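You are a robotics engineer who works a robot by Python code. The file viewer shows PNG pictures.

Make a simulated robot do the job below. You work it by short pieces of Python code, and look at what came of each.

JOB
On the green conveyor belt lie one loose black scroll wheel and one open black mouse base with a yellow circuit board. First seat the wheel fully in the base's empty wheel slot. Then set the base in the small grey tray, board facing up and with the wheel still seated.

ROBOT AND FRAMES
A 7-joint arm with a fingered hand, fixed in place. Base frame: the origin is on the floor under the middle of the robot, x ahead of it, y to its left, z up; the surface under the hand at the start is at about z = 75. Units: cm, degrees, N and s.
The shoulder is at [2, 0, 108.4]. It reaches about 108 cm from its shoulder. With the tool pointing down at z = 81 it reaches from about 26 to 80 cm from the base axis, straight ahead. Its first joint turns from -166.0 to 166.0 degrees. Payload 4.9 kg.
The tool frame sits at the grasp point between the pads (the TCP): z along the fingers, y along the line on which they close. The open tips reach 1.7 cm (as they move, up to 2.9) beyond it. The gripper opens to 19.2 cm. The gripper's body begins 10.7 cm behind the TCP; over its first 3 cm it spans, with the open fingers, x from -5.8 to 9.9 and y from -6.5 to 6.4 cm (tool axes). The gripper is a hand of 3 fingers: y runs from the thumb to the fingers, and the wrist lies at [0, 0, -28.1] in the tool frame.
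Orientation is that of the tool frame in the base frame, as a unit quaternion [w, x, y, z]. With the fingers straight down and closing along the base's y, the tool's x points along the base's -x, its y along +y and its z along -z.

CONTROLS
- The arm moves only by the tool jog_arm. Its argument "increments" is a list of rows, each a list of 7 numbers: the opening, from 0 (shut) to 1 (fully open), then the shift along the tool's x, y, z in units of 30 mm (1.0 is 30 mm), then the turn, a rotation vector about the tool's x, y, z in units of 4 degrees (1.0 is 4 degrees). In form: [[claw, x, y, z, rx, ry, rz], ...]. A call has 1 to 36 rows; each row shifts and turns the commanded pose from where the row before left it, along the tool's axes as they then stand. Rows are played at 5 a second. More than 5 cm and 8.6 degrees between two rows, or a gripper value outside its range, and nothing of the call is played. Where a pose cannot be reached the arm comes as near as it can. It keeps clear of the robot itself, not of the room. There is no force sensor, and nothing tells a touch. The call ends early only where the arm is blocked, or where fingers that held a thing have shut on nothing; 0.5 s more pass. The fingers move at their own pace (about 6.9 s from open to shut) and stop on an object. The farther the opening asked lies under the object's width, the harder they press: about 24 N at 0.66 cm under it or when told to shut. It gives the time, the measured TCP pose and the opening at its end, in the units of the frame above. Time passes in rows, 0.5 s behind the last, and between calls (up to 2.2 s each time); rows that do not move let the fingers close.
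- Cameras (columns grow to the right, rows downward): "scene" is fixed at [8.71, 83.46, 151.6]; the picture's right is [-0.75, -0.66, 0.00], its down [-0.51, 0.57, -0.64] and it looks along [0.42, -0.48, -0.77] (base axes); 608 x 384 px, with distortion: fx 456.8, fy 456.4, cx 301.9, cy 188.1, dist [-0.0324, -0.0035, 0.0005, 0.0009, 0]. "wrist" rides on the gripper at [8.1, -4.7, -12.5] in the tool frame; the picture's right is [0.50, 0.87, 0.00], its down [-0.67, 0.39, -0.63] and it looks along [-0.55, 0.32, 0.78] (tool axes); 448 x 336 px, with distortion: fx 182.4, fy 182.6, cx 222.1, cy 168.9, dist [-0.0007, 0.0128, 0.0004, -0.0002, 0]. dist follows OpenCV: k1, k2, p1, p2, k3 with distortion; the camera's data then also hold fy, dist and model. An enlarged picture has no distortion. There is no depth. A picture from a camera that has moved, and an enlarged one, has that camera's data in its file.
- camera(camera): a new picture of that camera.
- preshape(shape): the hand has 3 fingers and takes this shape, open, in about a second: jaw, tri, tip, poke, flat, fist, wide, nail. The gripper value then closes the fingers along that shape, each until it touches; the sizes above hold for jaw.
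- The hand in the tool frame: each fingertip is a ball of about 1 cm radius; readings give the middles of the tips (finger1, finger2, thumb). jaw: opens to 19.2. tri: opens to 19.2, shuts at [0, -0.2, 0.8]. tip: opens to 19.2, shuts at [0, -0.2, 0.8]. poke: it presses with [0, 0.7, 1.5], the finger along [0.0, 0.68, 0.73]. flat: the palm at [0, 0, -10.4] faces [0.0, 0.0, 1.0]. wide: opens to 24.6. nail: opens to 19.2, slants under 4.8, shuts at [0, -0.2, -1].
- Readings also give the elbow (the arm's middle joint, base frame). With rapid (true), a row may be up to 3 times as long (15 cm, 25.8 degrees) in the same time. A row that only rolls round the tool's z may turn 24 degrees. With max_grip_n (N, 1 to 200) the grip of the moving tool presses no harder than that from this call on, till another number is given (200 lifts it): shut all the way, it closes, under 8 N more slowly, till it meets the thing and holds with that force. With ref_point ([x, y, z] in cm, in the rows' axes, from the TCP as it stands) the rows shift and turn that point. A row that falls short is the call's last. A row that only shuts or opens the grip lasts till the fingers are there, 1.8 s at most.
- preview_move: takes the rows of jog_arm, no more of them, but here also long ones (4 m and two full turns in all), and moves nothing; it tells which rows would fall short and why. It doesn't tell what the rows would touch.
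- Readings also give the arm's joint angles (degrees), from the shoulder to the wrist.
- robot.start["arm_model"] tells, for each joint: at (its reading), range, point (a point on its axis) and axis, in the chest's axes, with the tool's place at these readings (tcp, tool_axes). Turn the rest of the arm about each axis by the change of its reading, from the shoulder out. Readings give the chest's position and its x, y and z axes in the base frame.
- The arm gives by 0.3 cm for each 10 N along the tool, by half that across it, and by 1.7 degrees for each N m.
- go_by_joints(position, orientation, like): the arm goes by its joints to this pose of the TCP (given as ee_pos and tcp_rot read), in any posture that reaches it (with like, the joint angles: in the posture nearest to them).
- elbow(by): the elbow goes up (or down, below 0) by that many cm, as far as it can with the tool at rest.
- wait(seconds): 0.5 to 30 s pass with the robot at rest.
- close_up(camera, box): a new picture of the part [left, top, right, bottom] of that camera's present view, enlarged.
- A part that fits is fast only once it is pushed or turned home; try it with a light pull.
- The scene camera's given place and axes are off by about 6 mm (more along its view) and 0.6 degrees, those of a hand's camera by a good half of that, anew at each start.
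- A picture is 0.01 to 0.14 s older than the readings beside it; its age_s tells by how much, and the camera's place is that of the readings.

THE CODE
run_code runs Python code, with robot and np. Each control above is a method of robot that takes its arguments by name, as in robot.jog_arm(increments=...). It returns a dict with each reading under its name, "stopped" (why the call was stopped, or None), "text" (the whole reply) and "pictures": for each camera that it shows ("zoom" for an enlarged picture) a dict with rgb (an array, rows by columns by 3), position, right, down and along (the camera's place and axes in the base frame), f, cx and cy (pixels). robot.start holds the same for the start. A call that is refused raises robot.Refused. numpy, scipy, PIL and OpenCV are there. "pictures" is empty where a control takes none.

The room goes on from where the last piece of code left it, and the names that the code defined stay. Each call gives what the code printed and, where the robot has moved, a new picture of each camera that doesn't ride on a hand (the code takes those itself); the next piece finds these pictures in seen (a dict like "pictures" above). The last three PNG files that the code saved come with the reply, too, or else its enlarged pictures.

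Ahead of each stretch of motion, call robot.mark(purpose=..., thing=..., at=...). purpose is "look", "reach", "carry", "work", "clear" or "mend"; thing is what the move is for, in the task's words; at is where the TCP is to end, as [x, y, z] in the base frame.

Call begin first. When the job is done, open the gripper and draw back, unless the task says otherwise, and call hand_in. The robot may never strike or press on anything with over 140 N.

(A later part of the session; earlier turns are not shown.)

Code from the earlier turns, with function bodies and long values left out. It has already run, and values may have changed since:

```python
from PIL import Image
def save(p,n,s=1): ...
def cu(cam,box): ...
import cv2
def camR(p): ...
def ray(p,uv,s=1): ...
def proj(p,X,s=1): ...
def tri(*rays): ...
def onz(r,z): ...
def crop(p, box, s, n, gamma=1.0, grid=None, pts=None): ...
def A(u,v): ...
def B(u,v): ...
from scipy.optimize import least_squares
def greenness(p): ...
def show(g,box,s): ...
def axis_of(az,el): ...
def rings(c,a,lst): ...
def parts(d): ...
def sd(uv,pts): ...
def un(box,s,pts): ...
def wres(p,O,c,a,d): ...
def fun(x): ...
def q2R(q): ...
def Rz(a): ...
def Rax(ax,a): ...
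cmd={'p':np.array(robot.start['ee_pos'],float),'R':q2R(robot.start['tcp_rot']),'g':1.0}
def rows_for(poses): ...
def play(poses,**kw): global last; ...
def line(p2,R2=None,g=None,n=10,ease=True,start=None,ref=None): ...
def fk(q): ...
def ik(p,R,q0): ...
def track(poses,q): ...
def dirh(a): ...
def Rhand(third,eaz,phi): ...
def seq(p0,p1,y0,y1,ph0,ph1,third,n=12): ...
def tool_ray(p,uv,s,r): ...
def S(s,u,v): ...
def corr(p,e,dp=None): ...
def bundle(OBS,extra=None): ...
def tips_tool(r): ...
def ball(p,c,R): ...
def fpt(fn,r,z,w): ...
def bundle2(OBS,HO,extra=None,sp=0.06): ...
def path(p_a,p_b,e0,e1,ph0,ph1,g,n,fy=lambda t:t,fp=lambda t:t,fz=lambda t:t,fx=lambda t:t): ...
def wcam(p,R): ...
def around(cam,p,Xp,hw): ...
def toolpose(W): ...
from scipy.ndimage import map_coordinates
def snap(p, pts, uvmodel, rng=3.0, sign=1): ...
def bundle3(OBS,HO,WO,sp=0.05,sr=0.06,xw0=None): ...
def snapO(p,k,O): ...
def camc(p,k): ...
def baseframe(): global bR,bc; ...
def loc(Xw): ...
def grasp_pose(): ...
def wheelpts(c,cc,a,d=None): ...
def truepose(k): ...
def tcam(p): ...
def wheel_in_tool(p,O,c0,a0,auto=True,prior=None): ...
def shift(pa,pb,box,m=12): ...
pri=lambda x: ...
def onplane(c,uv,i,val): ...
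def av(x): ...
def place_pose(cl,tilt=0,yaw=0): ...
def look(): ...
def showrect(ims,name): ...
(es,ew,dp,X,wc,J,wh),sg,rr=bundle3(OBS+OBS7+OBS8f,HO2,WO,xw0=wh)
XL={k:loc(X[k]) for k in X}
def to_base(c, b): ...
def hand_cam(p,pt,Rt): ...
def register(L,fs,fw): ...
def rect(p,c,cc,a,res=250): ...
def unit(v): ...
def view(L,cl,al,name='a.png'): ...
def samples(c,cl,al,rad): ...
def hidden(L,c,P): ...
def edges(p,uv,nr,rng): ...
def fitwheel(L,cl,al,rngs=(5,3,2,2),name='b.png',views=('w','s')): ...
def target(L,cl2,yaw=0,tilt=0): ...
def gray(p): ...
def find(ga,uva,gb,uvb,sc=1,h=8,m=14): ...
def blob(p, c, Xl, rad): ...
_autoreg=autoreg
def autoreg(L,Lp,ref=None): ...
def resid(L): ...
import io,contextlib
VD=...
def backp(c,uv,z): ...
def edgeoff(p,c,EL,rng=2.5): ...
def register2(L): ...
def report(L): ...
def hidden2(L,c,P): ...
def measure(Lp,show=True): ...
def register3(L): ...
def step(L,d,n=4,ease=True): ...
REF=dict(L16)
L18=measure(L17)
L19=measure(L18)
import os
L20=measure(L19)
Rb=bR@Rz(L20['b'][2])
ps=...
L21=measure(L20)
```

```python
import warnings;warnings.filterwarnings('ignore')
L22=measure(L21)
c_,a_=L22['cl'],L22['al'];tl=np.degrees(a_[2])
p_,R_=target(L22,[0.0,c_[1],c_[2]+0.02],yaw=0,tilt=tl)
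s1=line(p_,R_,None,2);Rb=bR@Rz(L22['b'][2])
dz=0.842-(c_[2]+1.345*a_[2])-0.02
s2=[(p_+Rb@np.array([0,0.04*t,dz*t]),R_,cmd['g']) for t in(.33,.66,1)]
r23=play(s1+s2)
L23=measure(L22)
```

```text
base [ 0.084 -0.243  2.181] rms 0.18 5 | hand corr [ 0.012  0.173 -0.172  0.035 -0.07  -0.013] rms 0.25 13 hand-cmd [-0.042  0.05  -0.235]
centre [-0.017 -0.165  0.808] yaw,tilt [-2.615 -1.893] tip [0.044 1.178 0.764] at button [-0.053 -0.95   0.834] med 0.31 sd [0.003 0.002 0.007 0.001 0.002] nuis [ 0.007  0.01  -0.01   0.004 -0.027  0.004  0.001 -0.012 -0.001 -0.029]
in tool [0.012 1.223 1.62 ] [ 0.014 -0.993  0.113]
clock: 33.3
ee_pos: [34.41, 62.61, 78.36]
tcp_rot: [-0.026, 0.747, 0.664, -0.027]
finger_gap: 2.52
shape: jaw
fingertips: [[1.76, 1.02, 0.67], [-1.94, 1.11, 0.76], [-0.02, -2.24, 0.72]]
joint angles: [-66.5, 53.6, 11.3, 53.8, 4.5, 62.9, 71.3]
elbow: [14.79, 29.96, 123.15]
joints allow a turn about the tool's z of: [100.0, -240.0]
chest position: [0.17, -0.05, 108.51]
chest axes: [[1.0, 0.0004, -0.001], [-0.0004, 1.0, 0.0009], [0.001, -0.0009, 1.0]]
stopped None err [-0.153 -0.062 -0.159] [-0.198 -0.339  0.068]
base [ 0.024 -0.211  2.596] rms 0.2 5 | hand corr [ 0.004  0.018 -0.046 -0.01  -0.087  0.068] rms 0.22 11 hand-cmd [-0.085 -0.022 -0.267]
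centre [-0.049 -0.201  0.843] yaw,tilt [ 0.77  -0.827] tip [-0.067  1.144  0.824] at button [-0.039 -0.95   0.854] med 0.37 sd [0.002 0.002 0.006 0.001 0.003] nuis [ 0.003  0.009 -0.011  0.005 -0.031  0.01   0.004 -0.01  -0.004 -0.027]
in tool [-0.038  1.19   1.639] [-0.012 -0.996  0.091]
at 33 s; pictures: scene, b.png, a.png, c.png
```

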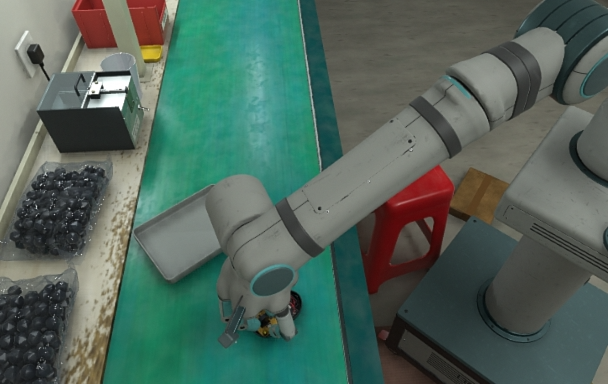

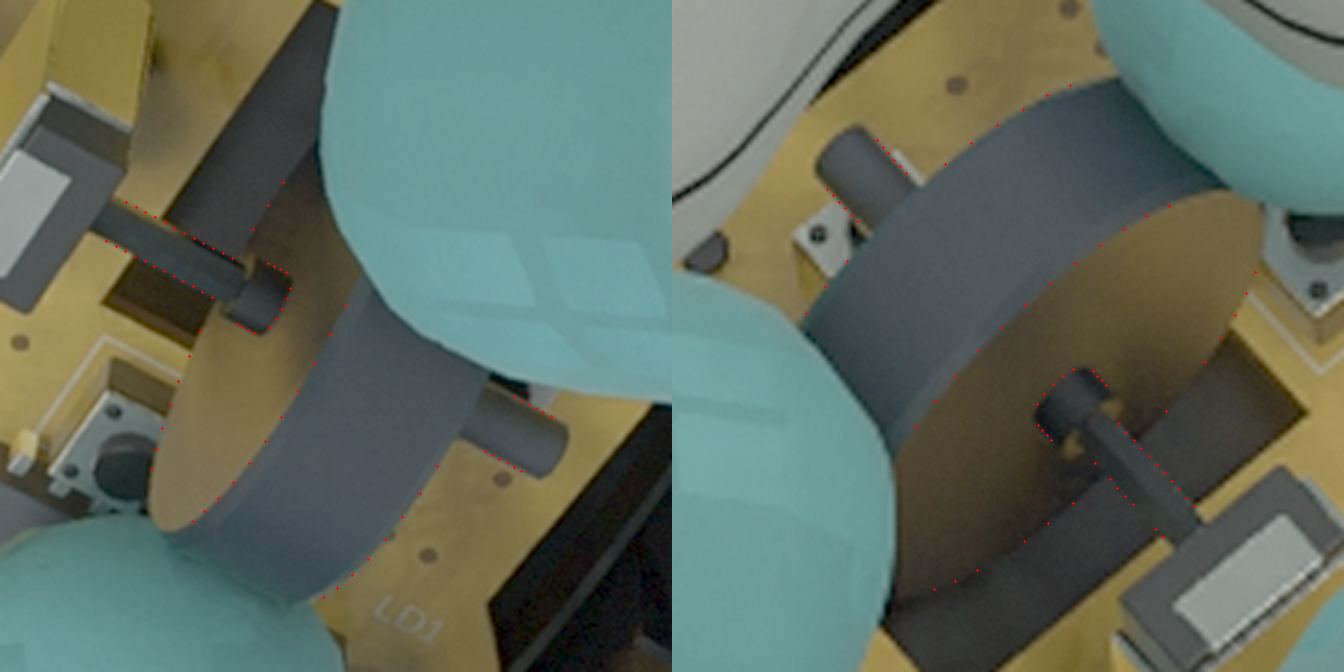

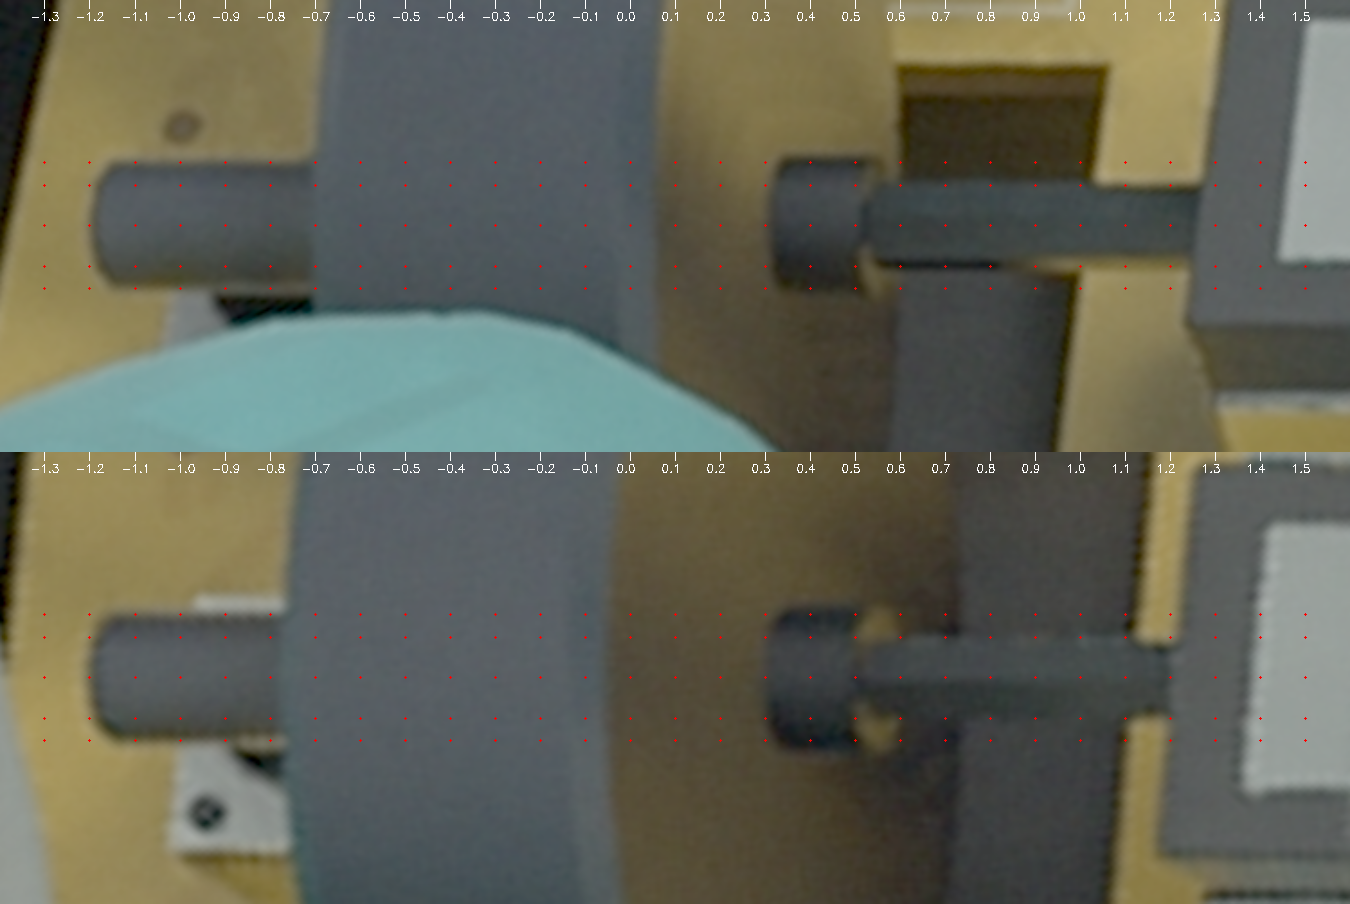

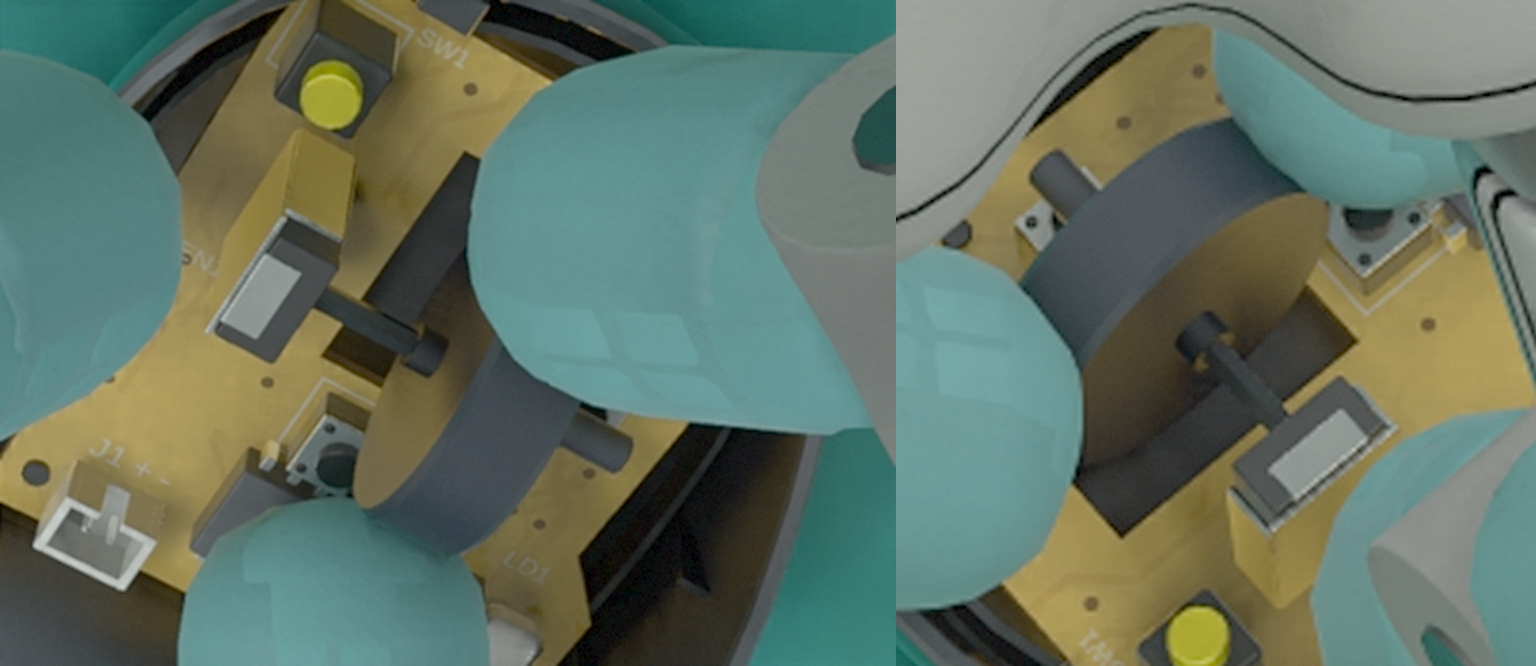

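```python
L24=measure(L23)
tip=L24['cl']+1.345*L24['al'];df,dz=-tip[0],0.845-tip[2];dl=1.178-tip[1];Rb=bR@Rz(L24['b'][2]);print(df,dl,dz)
ps=[(cmd['p']+Rb@np.array(d),cmd['R'],cmd['g']) for d in[(.35*df,dl*.7,.7*dz),(.65*df,dl+.015,dz),(.9*df,dl+.04,dz),(1.05*df,dl+.07,dz)]]
r25=play(ps)
L25=measure(L24)
```

```text
base [ 0.024 -0.211  2.606] rms 0.19 5 | hand corr [ 0.004  0.018 -0.047 -0.011 -0.087  0.074] rms 0.22 11 hand-cmd [-0.085 -0.022 -0.267]
centre [-0.049 -0.201  0.842] yaw,tilt [ 0.764 -0.848] tip [-0.067  1.143  0.822] at button [-0.039 -0.95   0.853] med 0.38 sd [0.002 0.002 0.006 0.001 0.003] nuis [ 0.004  0.01  -0.011  0.005 -0.031  0.011  0.004 -0.01  -0.005 -0.028]
in tool [-0.038  1.191  1.639] [-0.012 -0.996  0.091]
0.06678424062166377 0.03475626735587456 0.02286714775811871
clock: 34.6
ee_pos: [34.4, 62.73, 78.22]
tcp_rot: [-0.026, 0.747, 0.664, -0.027]
finger_gap: 2.33
shape: jaw
fingertips: [[1.85, 1.03, 0.8], [-1.81, 1.16, 0.79], [-0.02, -2.24, 0.72]]
joint angles: [-66.6, 53.5, 11.3, 53.8, 4.5, 62.9, 71.4]
elbow: [14.94, 29.78, 123.03]
joints allow a turn about the tool's z of: [100.0, -240.0]
chest position: [0.17, -0.05, 108.51]
chest axes: [[1.0, 0.0004, -0.001], [-0.0004, 1.0, 0.0009], [0.001, -0.0009, 1.0]]
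stopped None err [-0.067 -0.024 -0.321] [-0.198 -0.339  0.068]
base [ 0.006 -0.117  3.203] rms 0.17 5 | hand corr [ 0.085  0.022 -0.044  0.033 -0.176  0.018] rms 0.25 15 hand-cmd [-0.101  0.024 -0.264]
centre [-0.023 -0.204  0.717] yaw,tilt [-1.045 -3.351] tip [0.001 1.139 0.639] at button [-0.037 -0.95   0.761] med 0.51 sd [0.004 0.003 0.008 0.002 0.003] nuis [ 0.005 -0.002 -0.005 -0.01  -0.027 -0.02  -0.045  0.007 -0.022 -0.024]
in tool [-0.079  1.261  1.785] [ 0.009 -0.991  0.135]
at 35 s; pictures: scene, b.png, a.png, c.png
```

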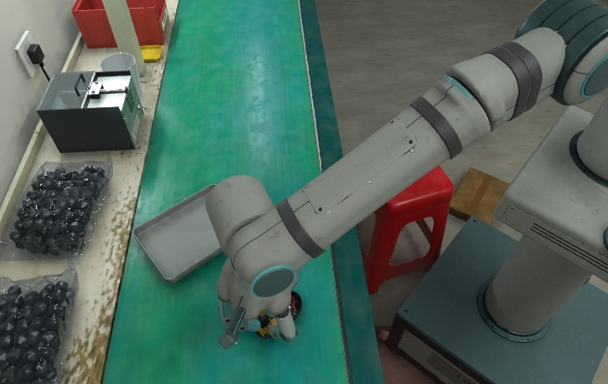

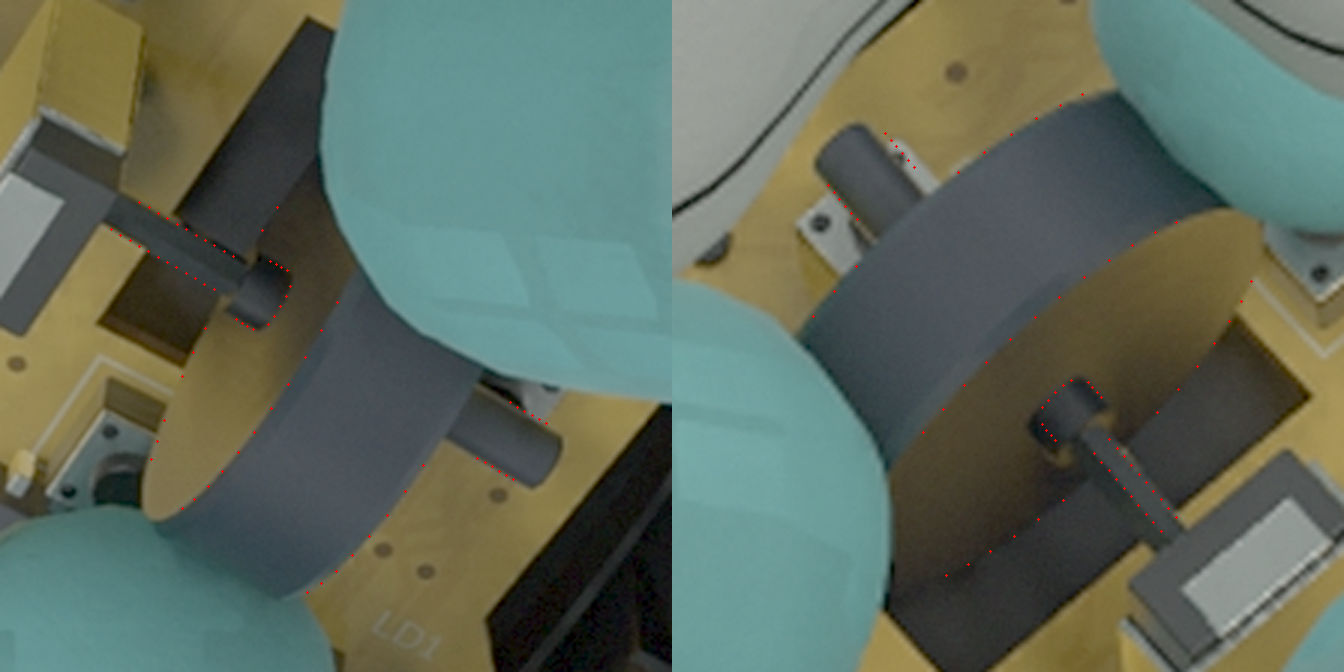

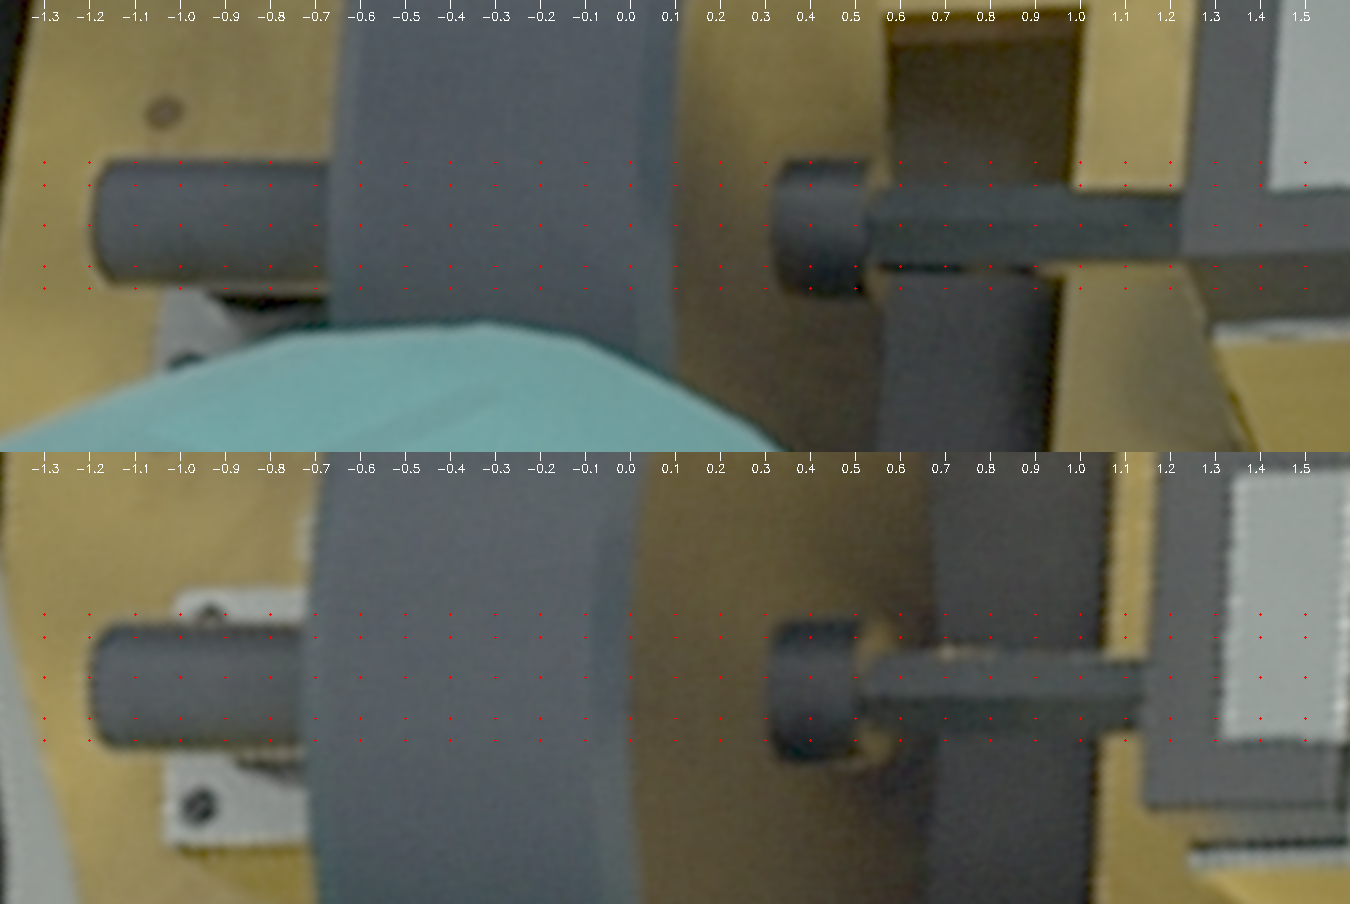

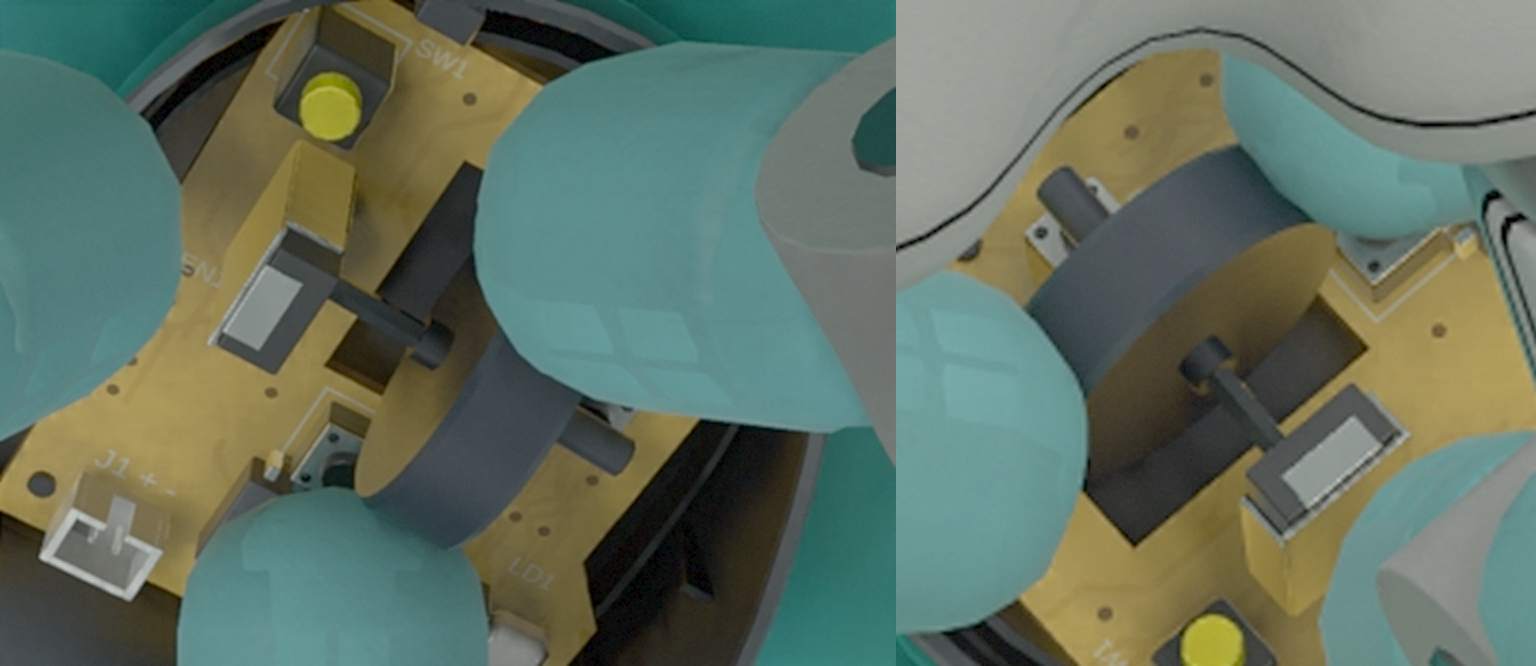

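```python
NU=np.array([0.007,0.010,-0.012,0.006,-0.029,0.010,0.004,-0.012,0,-0.028])
def edgescore(p,uv,nr):
    im=p.setdefault('_bl',cv2.GaussianBlur(np.asarray(p['rgb']).astype(np.float32),(0,0),0.8))
    f=lambda q:np.stack([map_coordinates(im[...,k],q.T[::-1],order=1) for k in range(3)],-1)
    return np.tanh(np.linalg.norm(f(uv+.8*nr)-f(uv-.8*nr),axis=1)/10)
def fitwheel(L,cl,al,rngs=(2.5,2,1.5),name='b.png',coarse=True):
    V=[(L[k],L['c'+k]) for k in('w','s')];ax_=lambda x:unit([x[3],1,x[4]]);x=np.r_[cl,al[0]/al[1],al[2]/al[1],NU]
    def solve(x,js,rng,U0=None):
        E={}
        for j in js:
            p,c=V[j];xx=x if U0 is None else U0[j];P,uv,nr,T=samples(c,xx[:3],ax_(xx),xx[5+5*j:10+5*j]);e,m=edges(p,uv,nr,rng);E[j]=(e,(m>2.0)&~hidden(L,c,P))
        x0=x.copy()
        def f(x):
            r=[(x[5:]-NU)/0.002,(x[:3]-x0[:3])/(0.1 if len(js)==1 else 10)]
            for j in js:
                P,uv,nr,T=samples(V[j][1],x[:3],ax_(x),x[5+5*j:10+5*j]);d=(((uv-E[j][0])*nr).sum(1))[E[j][1]]/.5;r.append(d if U0 is not None else np.sign(d)*np.sqrt(np.log1p(d*d)))
            return np.concatenate(r)
        r=least_squares(f,x);return r.x,E,r
    U={}
    for j,(p,c) in enumerate(V):
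        P=samples(c,cl,al,NU[5*j:5*j+5])[0];vis=~hidden(L,c,P);best=(-1,None)
        for ya in np.radians([-3,-1.5,0,1.5,3]):
            for ti in np.radians([-3,-1.5,0,1.5,3]):
                xx=x.copy();xx[3]+=ya;xx[4]+=ti;P,uv,nr,T=samples(c,xx[:3],ax_(xx),NU[5*j:5*j+5]);u0=proj(c,cl)[0]
                for df in np.arange(-.09,.091,.015):
                    for dl in np.arange(-.09,.091,.015):
                        sc=edgescore(p,uv[vis]+proj(c,cl+[df,dl,0])[0]-u0,nr[vis]).sum()
                        if sc>best[0]: best=(sc,xx+np.r_[df,dl,np.zeros(13)])
        U[j]=solve(solve(best[1],[j],2.5)[0],[j],2)[0]
    x,E,r=solve(x,[0,1],1.2,U)
    for rng in(1.5,1.5): x,E,r=solve(x,[0,1],rng)
    cl,al=x[:3],ax_(x);L['cl'],L['al']=cl,al;L['tip']=cl+1.345*al
    b=L['b'];Rb=bR@Rz(b[2]);L['ct']=L['hand'][1].T@(bc+bR@[b[0],b[1],0]+Rb@cl-L['hand'][0]);L['at']=L['hand'][1].T@Rb@al
    print('centre',cl,'yaw,tilt',np.degrees([-al[0],al[2]]),'TIP',L['tip'],'at button',cl+al*(-0.95-cl[1])/al[1],'med',np.median(abs(r.fun[13:])).round(2),'| in tool',L['ct'],L['at'])
    ims=[]
    for j,(p,c) in enumerate(V):
        P,uv,nr,T=samples(c,cl,al,x[5+5*j:10+5*j]);u,v=proj(c,cl)[0].astype(int);u=int(np.clip(u,112,p['rgb'].shape[1]-112));v=int(np.clip(v,112,p['rgb'].shape[0]-112))
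        crop(p,[u-112,v-112,u+112,v+112],3,name,0.55,pts=[(uv[E[j][1]],(255,0,0))]);ims.append(np.array(Image.open(name)))
    Image.fromarray(np.hstack(ims)).save(name);return cl,al
def measure(Lp):
    with contextlib.redirect_stdout(io.StringIO()):
        L=look();L['cmd']=(cmd['p'].copy(),cmd['R'].copy());_autoreg(L,Lp,REF)
    L['fs0'],L['fw0']=L['fs'],L['fw'];register3(L)
    b=L['b'];Rb=bR@Rz(b[2]);ob=bc+bR@[b[0],b[1],0]
    fitwheel(L,(L['hand'][0]+L['hand'][1]@Lp['ct']-ob)@Rb,(L['hand'][1]@Lp['at'])@Rb);return L
for L in(L18,L19,L20,L22,L24,L25): fitwheel(L,L['cl'],L['al'])
L26=measure(L25);view(L26,L26['cl'],L26['al'])
```

```text
centre [ 0.01  -0.229  0.864] yaw,tilt [2.525 0.597] TIP [-0.049  1.115  0.878] at button [ 0.042 -0.95   0.857] med 0.34 | in tool [-0.008  1.224  1.653] [-0.029 -0.997  0.07 ]
centre [ 0.007 -0.168  0.898] yaw,tilt [-2.397 -0.141] TIP [0.064 1.176 0.895] at button [-0.025 -0.95   0.9  ] med 0.34 | in tool [-0.062  1.205  1.66 ] [ 0.026 -0.996  0.085]
centre [-0.01  -0.16   0.955] yaw,tilt [-1.865 -1.812] TIP [0.034 1.184 0.912] at button [-0.035 -0.95   0.98 ] med 0.33 | in tool [-0.071  1.188  1.595] [ 0.017 -0.993  0.114]
centre [-0.017 -0.164  0.81 ] yaw,tilt [-2.617 -1.924] TIP [0.045 1.179 0.765] at button [-0.052 -0.95   0.836] med 0.29 | in tool [0.012 1.222 1.618] [ 0.014 -0.993  0.114]
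centre [-0.049 -0.202  0.842] yaw,tilt [ 0.777 -0.903] TIP [-0.067  1.143  0.821] at button [-0.039 -0.95   0.854] med 0.33 | in tool [-0.038  1.191  1.639] [-0.012 -0.996  0.092]
centre [ 0.02  -0.181  0.785] yaw,tilt [-1.414 -3.692] TIP [0.053 1.161 0.698] at button [ 0.001 -0.95   0.834] med 0.34 | in tool [-0.036  1.233  1.72 ] [ 0.016 -0.99   0.14 ]
base [ 0.006 -0.117  3.21 ] rms 0.17 5 | hand corr [ 0.085  0.023 -0.044  0.032 -0.174  0.024] rms 0.25 15 hand-cmd [-0.1    0.024 -0.263]
centre [ 0.02  -0.182  0.784] yaw,tilt [-1.413 -3.703] TIP [0.053 1.16  0.698] at button [ 0.001 -0.95   0.834] med 0.32 | in tool [-0.037  1.233  1.721] [ 0.016 -0.99   0.141]
at 35 s; pictures: b.png, a.png
```

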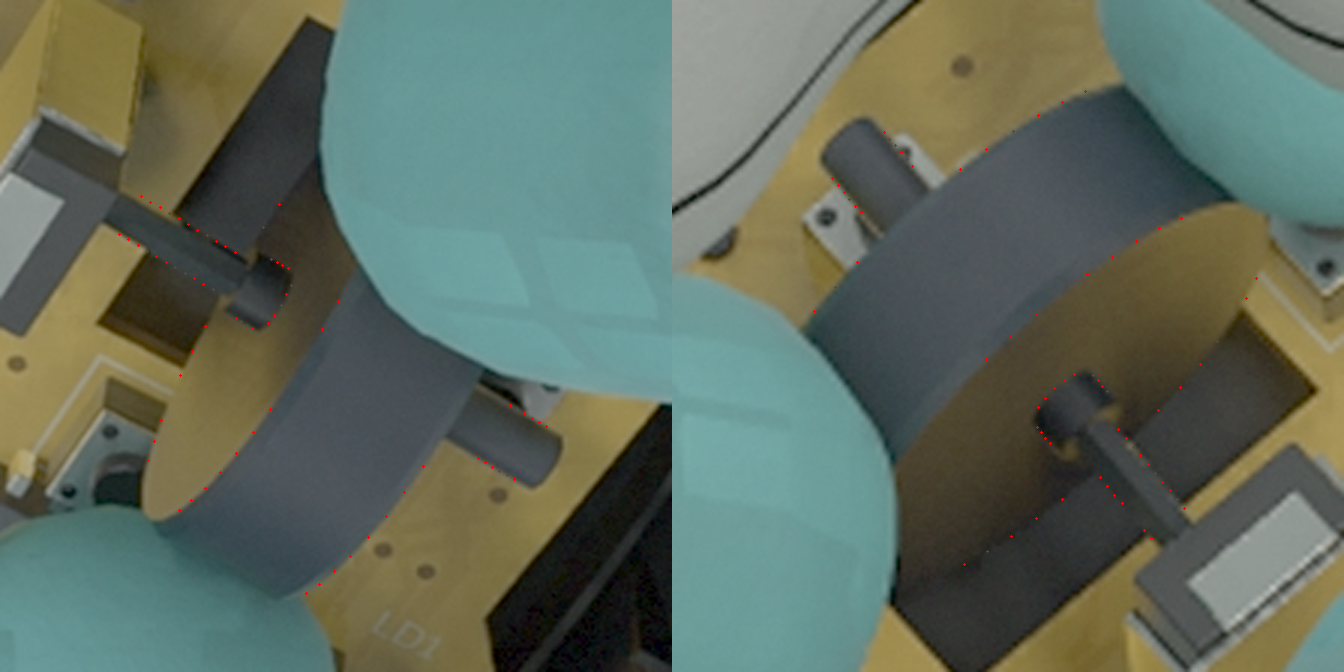

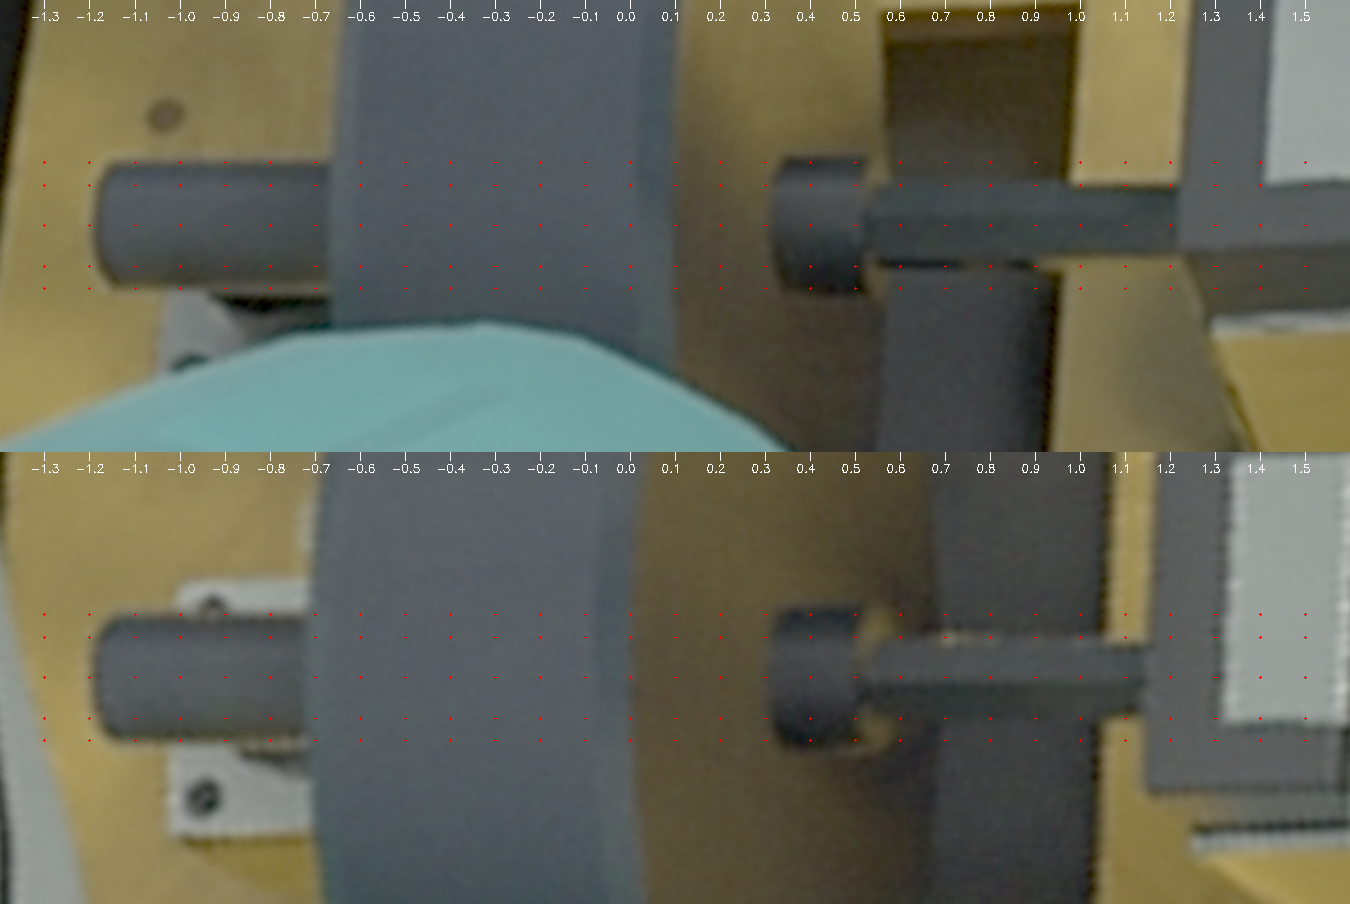

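```python
robot.mark(purpose='mend',thing='scroll wheel',at=[float(v) for v in target(L26,[0,-0.22,0.86])[0]])
g=1.9/19.2
p_,R_=target(L26,[0.0,-0.26,0.885],yaw=0,tilt=0)
r27=play([(cmd['p'],cmd['R'],g)]+line(p_,R_,g,4),max_grip_n=8)
L27=measure(L26)
crop(L27['w'],[0,0,448,333],2,'c.png',0.6)
```

```text
clock: 36.5
ee_pos: [34.6, 62.78, 78.37]
tcp_rot: [-0.051, 0.737, 0.672, -0.048]
finger_gap: 2.27
shape: jaw
fingertips: [[1.76, 0.72, 0.71], [-1.54, 0.65, 0.63], [0.08, -1.94, 0.69]]
joint angles: [-65.1, 55.9, 10.0, 51.0, 8.2, 66.2, 67.1]
elbow: [15.95, 30.01, 122.07]
joints allow a turn about the tool's z of: [100.0, -240.0]
chest position: [0.16, -0.05, 108.51]
chest axes: [[1.0, 0.0004, -0.001], [-0.0004, 1.0, 0.001], [0.001, -0.001, 1.0]]
stopped None err [-0.058  0.093 -0.339] [ 0.009 -0.315  0.089]
base [ 0.058 -0.21   3.671] rms 0.45 2 | hand corr [-0.02   0.18  -0.103 -0.014 -0.136 -0.241] rms 2.05 7 hand-cmd [ 0.082  0.066 -0.244]
centre [ 0.085 -0.141  0.644] yaw,tilt [ 2.173 -1.88 ] TIP [0.034 1.202 0.6  ] at button [ 0.116 -0.95   0.67 ] med 0.6 | in tool [-0.09   1.278  1.976] [-0.036 -0.984  0.173]
at 37 s; pictures: scene, b.png, c.png
```

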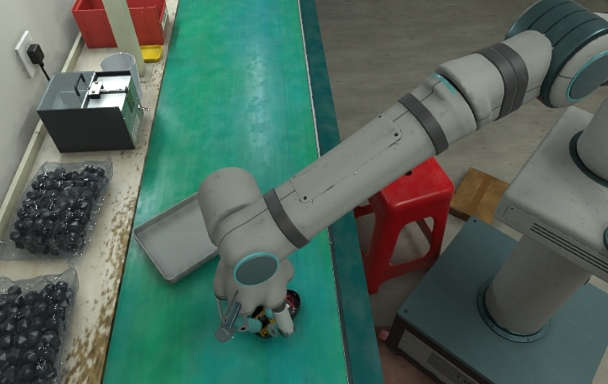

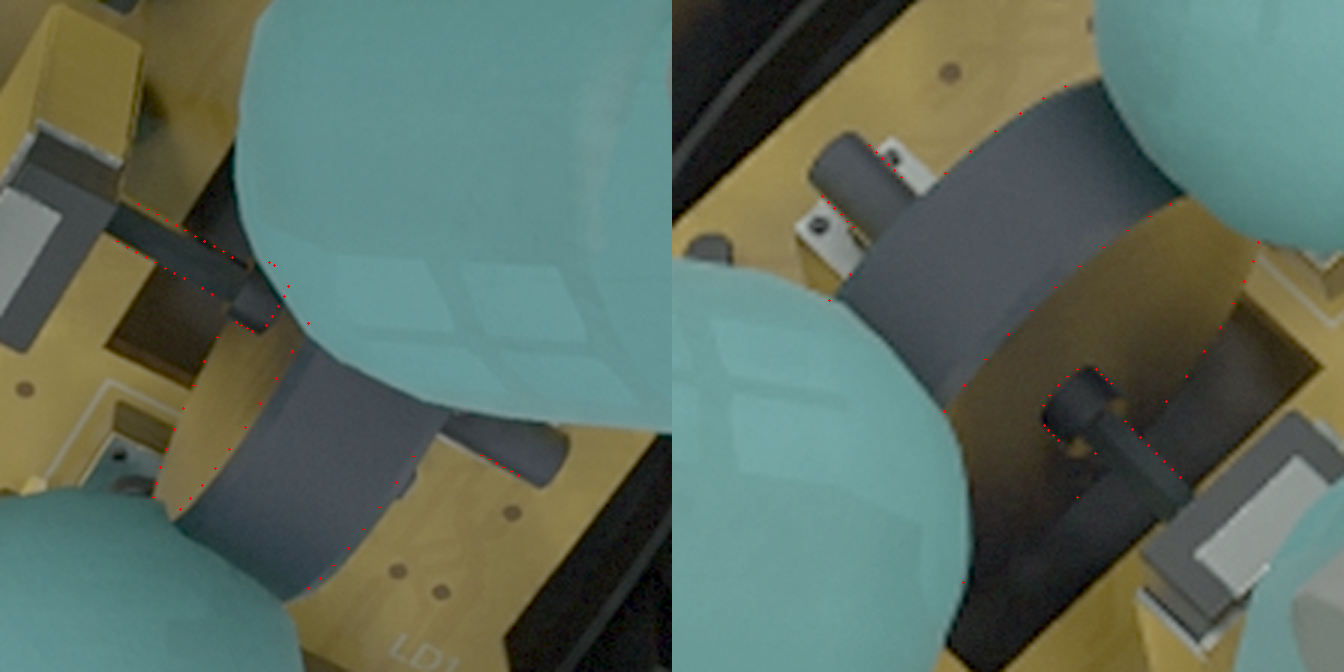

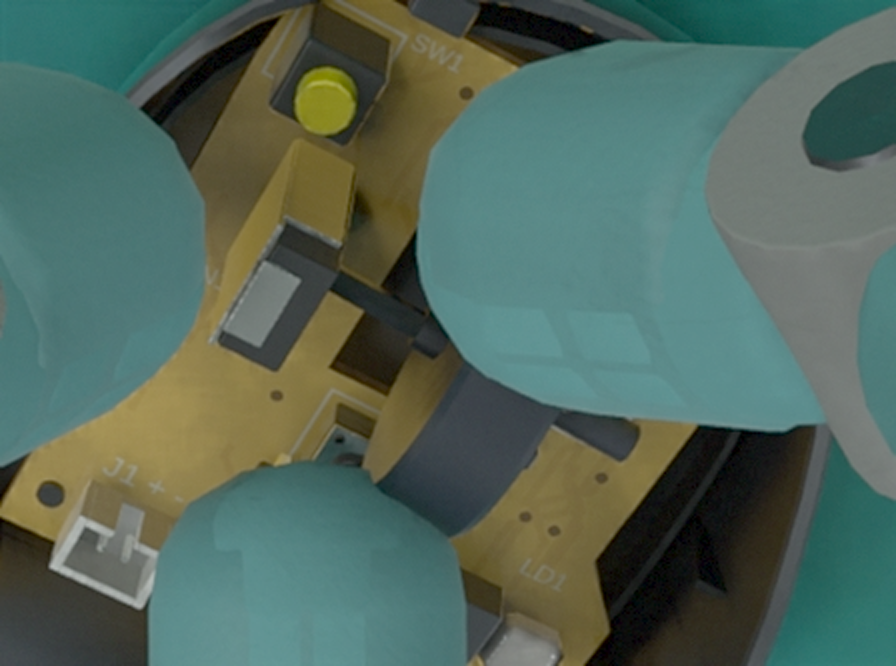

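```python
g=3.5/19.2
r28=play([(cmd['p'],cmd['R'],g)],max_grip_n=3)
L28=look();L28['cmd']=(cmd['p'].copy(),cmd['R'].copy())
crop(L28['w'],[0,0,448,333],3,'a.png',0.6);crop(L28['s'],[100,0,520,384],3,'c.png',0.55)
```

```text
clock: 37.4
ee_pos: [34.67, 62.76, 78.32]
tcp_rot: [-0.051, 0.737, 0.672, -0.049]
finger_gap: 3.5
shape: jaw
fingertips: [[2.39, 1.44, 0.84], [-2.37, 1.42, 0.68], [0.0, -2.67, 0.79]]
joint angles: [-65.1, 56.0, 10.0, 50.9, 8.2, 66.3, 67.0]
elbow: [15.95, 30.01, 122.07]
joints allow a turn about the tool's z of: [100.0, -240.0]
chest position: [0.17, -0.05, 108.51]
chest axes: [[1.0, 0.0004, -0.001], [-0.0004, 1.0, 0.0009], [0.001, -0.0009, 1.0]]
stopped None err [ 0.012  0.073 -0.389] [-0.068 -0.231  0.096]
6.95 times; it has an f, cx and cy of its own (333, 448, 3)
4.63 times; it has an f, cx and cy of its own (333, 448, 3)
13.53 times; it has an f, cx and cy of its own (384, 608, 3)
at 37 s; pictures: scene, a.png, c.png
```

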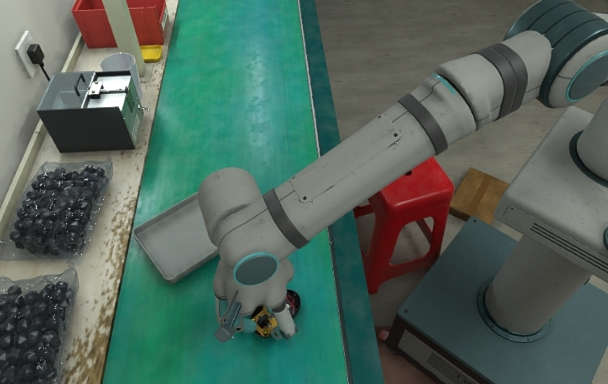

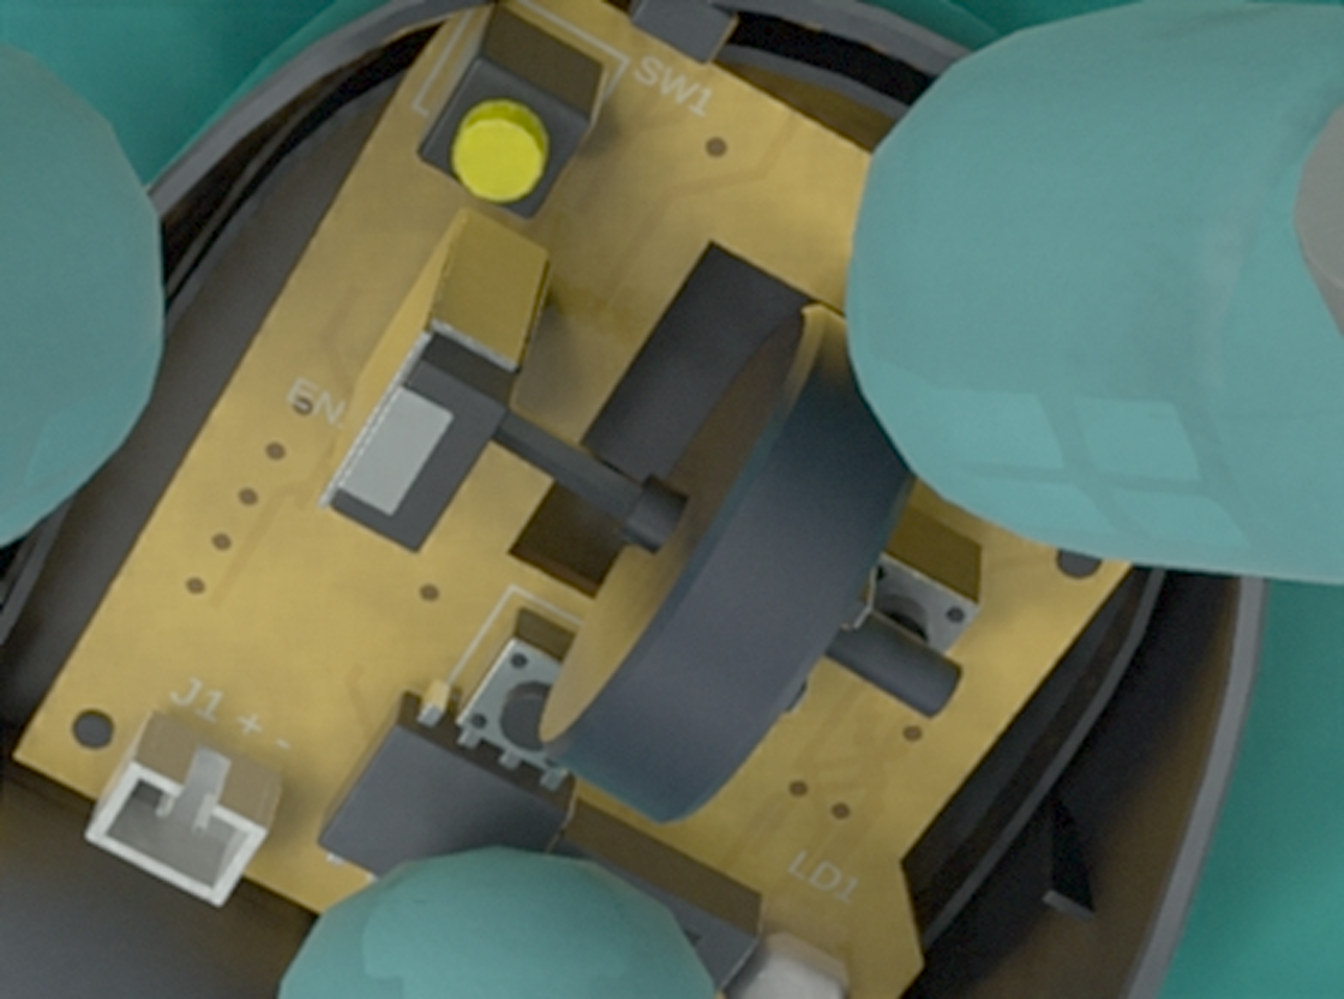

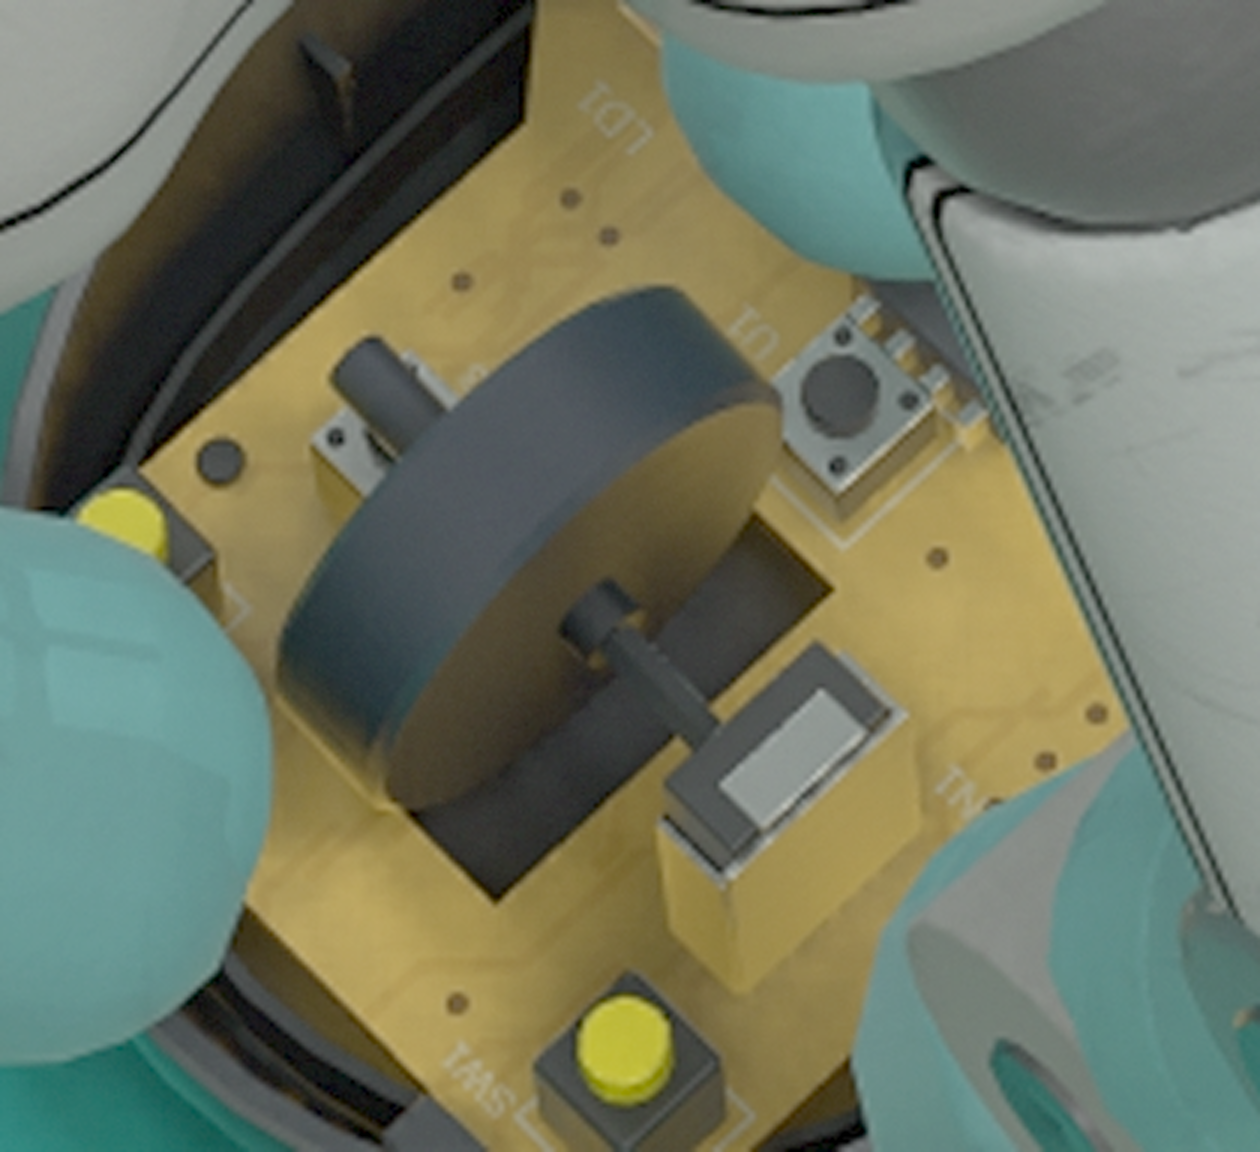

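```python
def blobmap(p,c):
    sc=np.linalg.norm(np.diff(proj(c,np.array([[0,0,0],[0,1.,0]])),axis=0));g=np.asarray(p['rgb']).astype(np.float32);r=0.045*sc;h=int(np.ceil(r*2.2))
    yy,xx=np.mgrid[-h:h+1,-h:h+1];T=-cv2.GaussianBlur((np.hypot(xx,yy)<r).astype(np.float32),(0,0),.8)
    m=np.pad(cv2.matchTemplate(g[...,0],T,cv2.TM_CCOEFF_NORMED),h);return np.clip(m,0,1)**3
def register4(L,b0):
    V=np.array([XL[k] for k in VD]);cs=corr(L['s'],es);c=to_base(cs,b0);M=blobmap(L['s'],c);best=(-1,)
    d=np.arange(-.5,.501,.015);D=np.stack([*np.meshgrid(d,d),0*np.add.outer(d,d)],-1).reshape(-1,3)
    c0=to_base(cs,[0,0,0])
    for ya in b0[2]+np.arange(-6,6.1,.4):
        Pw=(V@Rz(ya).T+[b0[0],b0[1],0])[None]+D[:,None];sc=map_coordinates(M,proj(c0,Pw.reshape(-1,3)).T[::-1],order=1).reshape(len(D),-1).sum(1)
        if sc.max()>best[0]: best=(sc.max(),[b0[0]+D[sc.argmax(),0],b0[1]+D[sc.argmax(),1],ya])
    b=best[1];L['fs0']={k:proj(to_base(cs,b),XL[k])[0] for k in('via1','via2','via3')}
    c=to_base(hand_cam(L['w'],*toolpose(L['W'])),b);M=blobmap(L['w'],c)
    sc=map_coordinates(M,proj(c,(V[None]+D[:,None]).reshape(-1,3)).T[::-1],order=1).reshape(len(D),-1).sum(1)
    L['fw0']={('w',k):proj(c,XL[k]+D[sc.argmax()])[0] for k in('via1','via2','via3')}
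    with contextlib.redirect_stdout(io.StringIO()): register(L,L['fs0'],L['fw0'])
    register3(L)
def measure(Lp,held=True,r=2.15):
    with contextlib.redirect_stdout(io.StringIO()): L=look()
    L['cmd']=(cmd['p'].copy(),cmd['R'].copy());L['r']=r;register4(L,Lp['b'])
    b=L['b'];Rb=bR@Rz(b[2]);ob=bc+bR@[b[0],b[1],0]
    if held: fitwheel(L,(L['hand'][0]+L['hand'][1]@Lp['ct']-ob)@Rb,(L['hand'][1]@Lp['at'])@Rb)
    else: fitwheel(L,Lp['cl'],Lp['al'])
    return L
L28=measure({'b':L27['b'],'cl':np.array([0,-0.2,0.75]),'al':unit([0,1,-0.11])},False,2.7);view(L28,L28['cl'],L28['al'])
def tipsloc(L,r,pose=None):
    b=L['b'];Rb=bR@Rz(b[2]);ob=bc+bR@[b[0],b[1],0];p,R=pose or L['hand'];return (p+tips_tool(r)@R.T-ob)@Rb
print(tipsloc(L28,2.4))
```

```text
base [ 0.091 -0.17   5.929] rms 0.15 7 | hand corr [ 0.015  0.128 -0.194  0.02  -0.1   -0.016] rms 0.23 21 hand-cmd [-0.026  0.081 -0.357]
centre [ 0.006 -0.172  0.788] yaw,tilt [-0.878 -4.173] TIP [0.027 1.17  0.69 ] at button [-0.005 -0.95   0.845] med 0.4 | in tool [-0.024  1.258  1.718] [-0.016 -0.977  0.214]
[[ 2.109 -0.312  1.698]
 [-2.046 -0.18   1.712]
 [ 0.146  3.316  2.218]]
at 37 s; pictures: b.png, a.png
```

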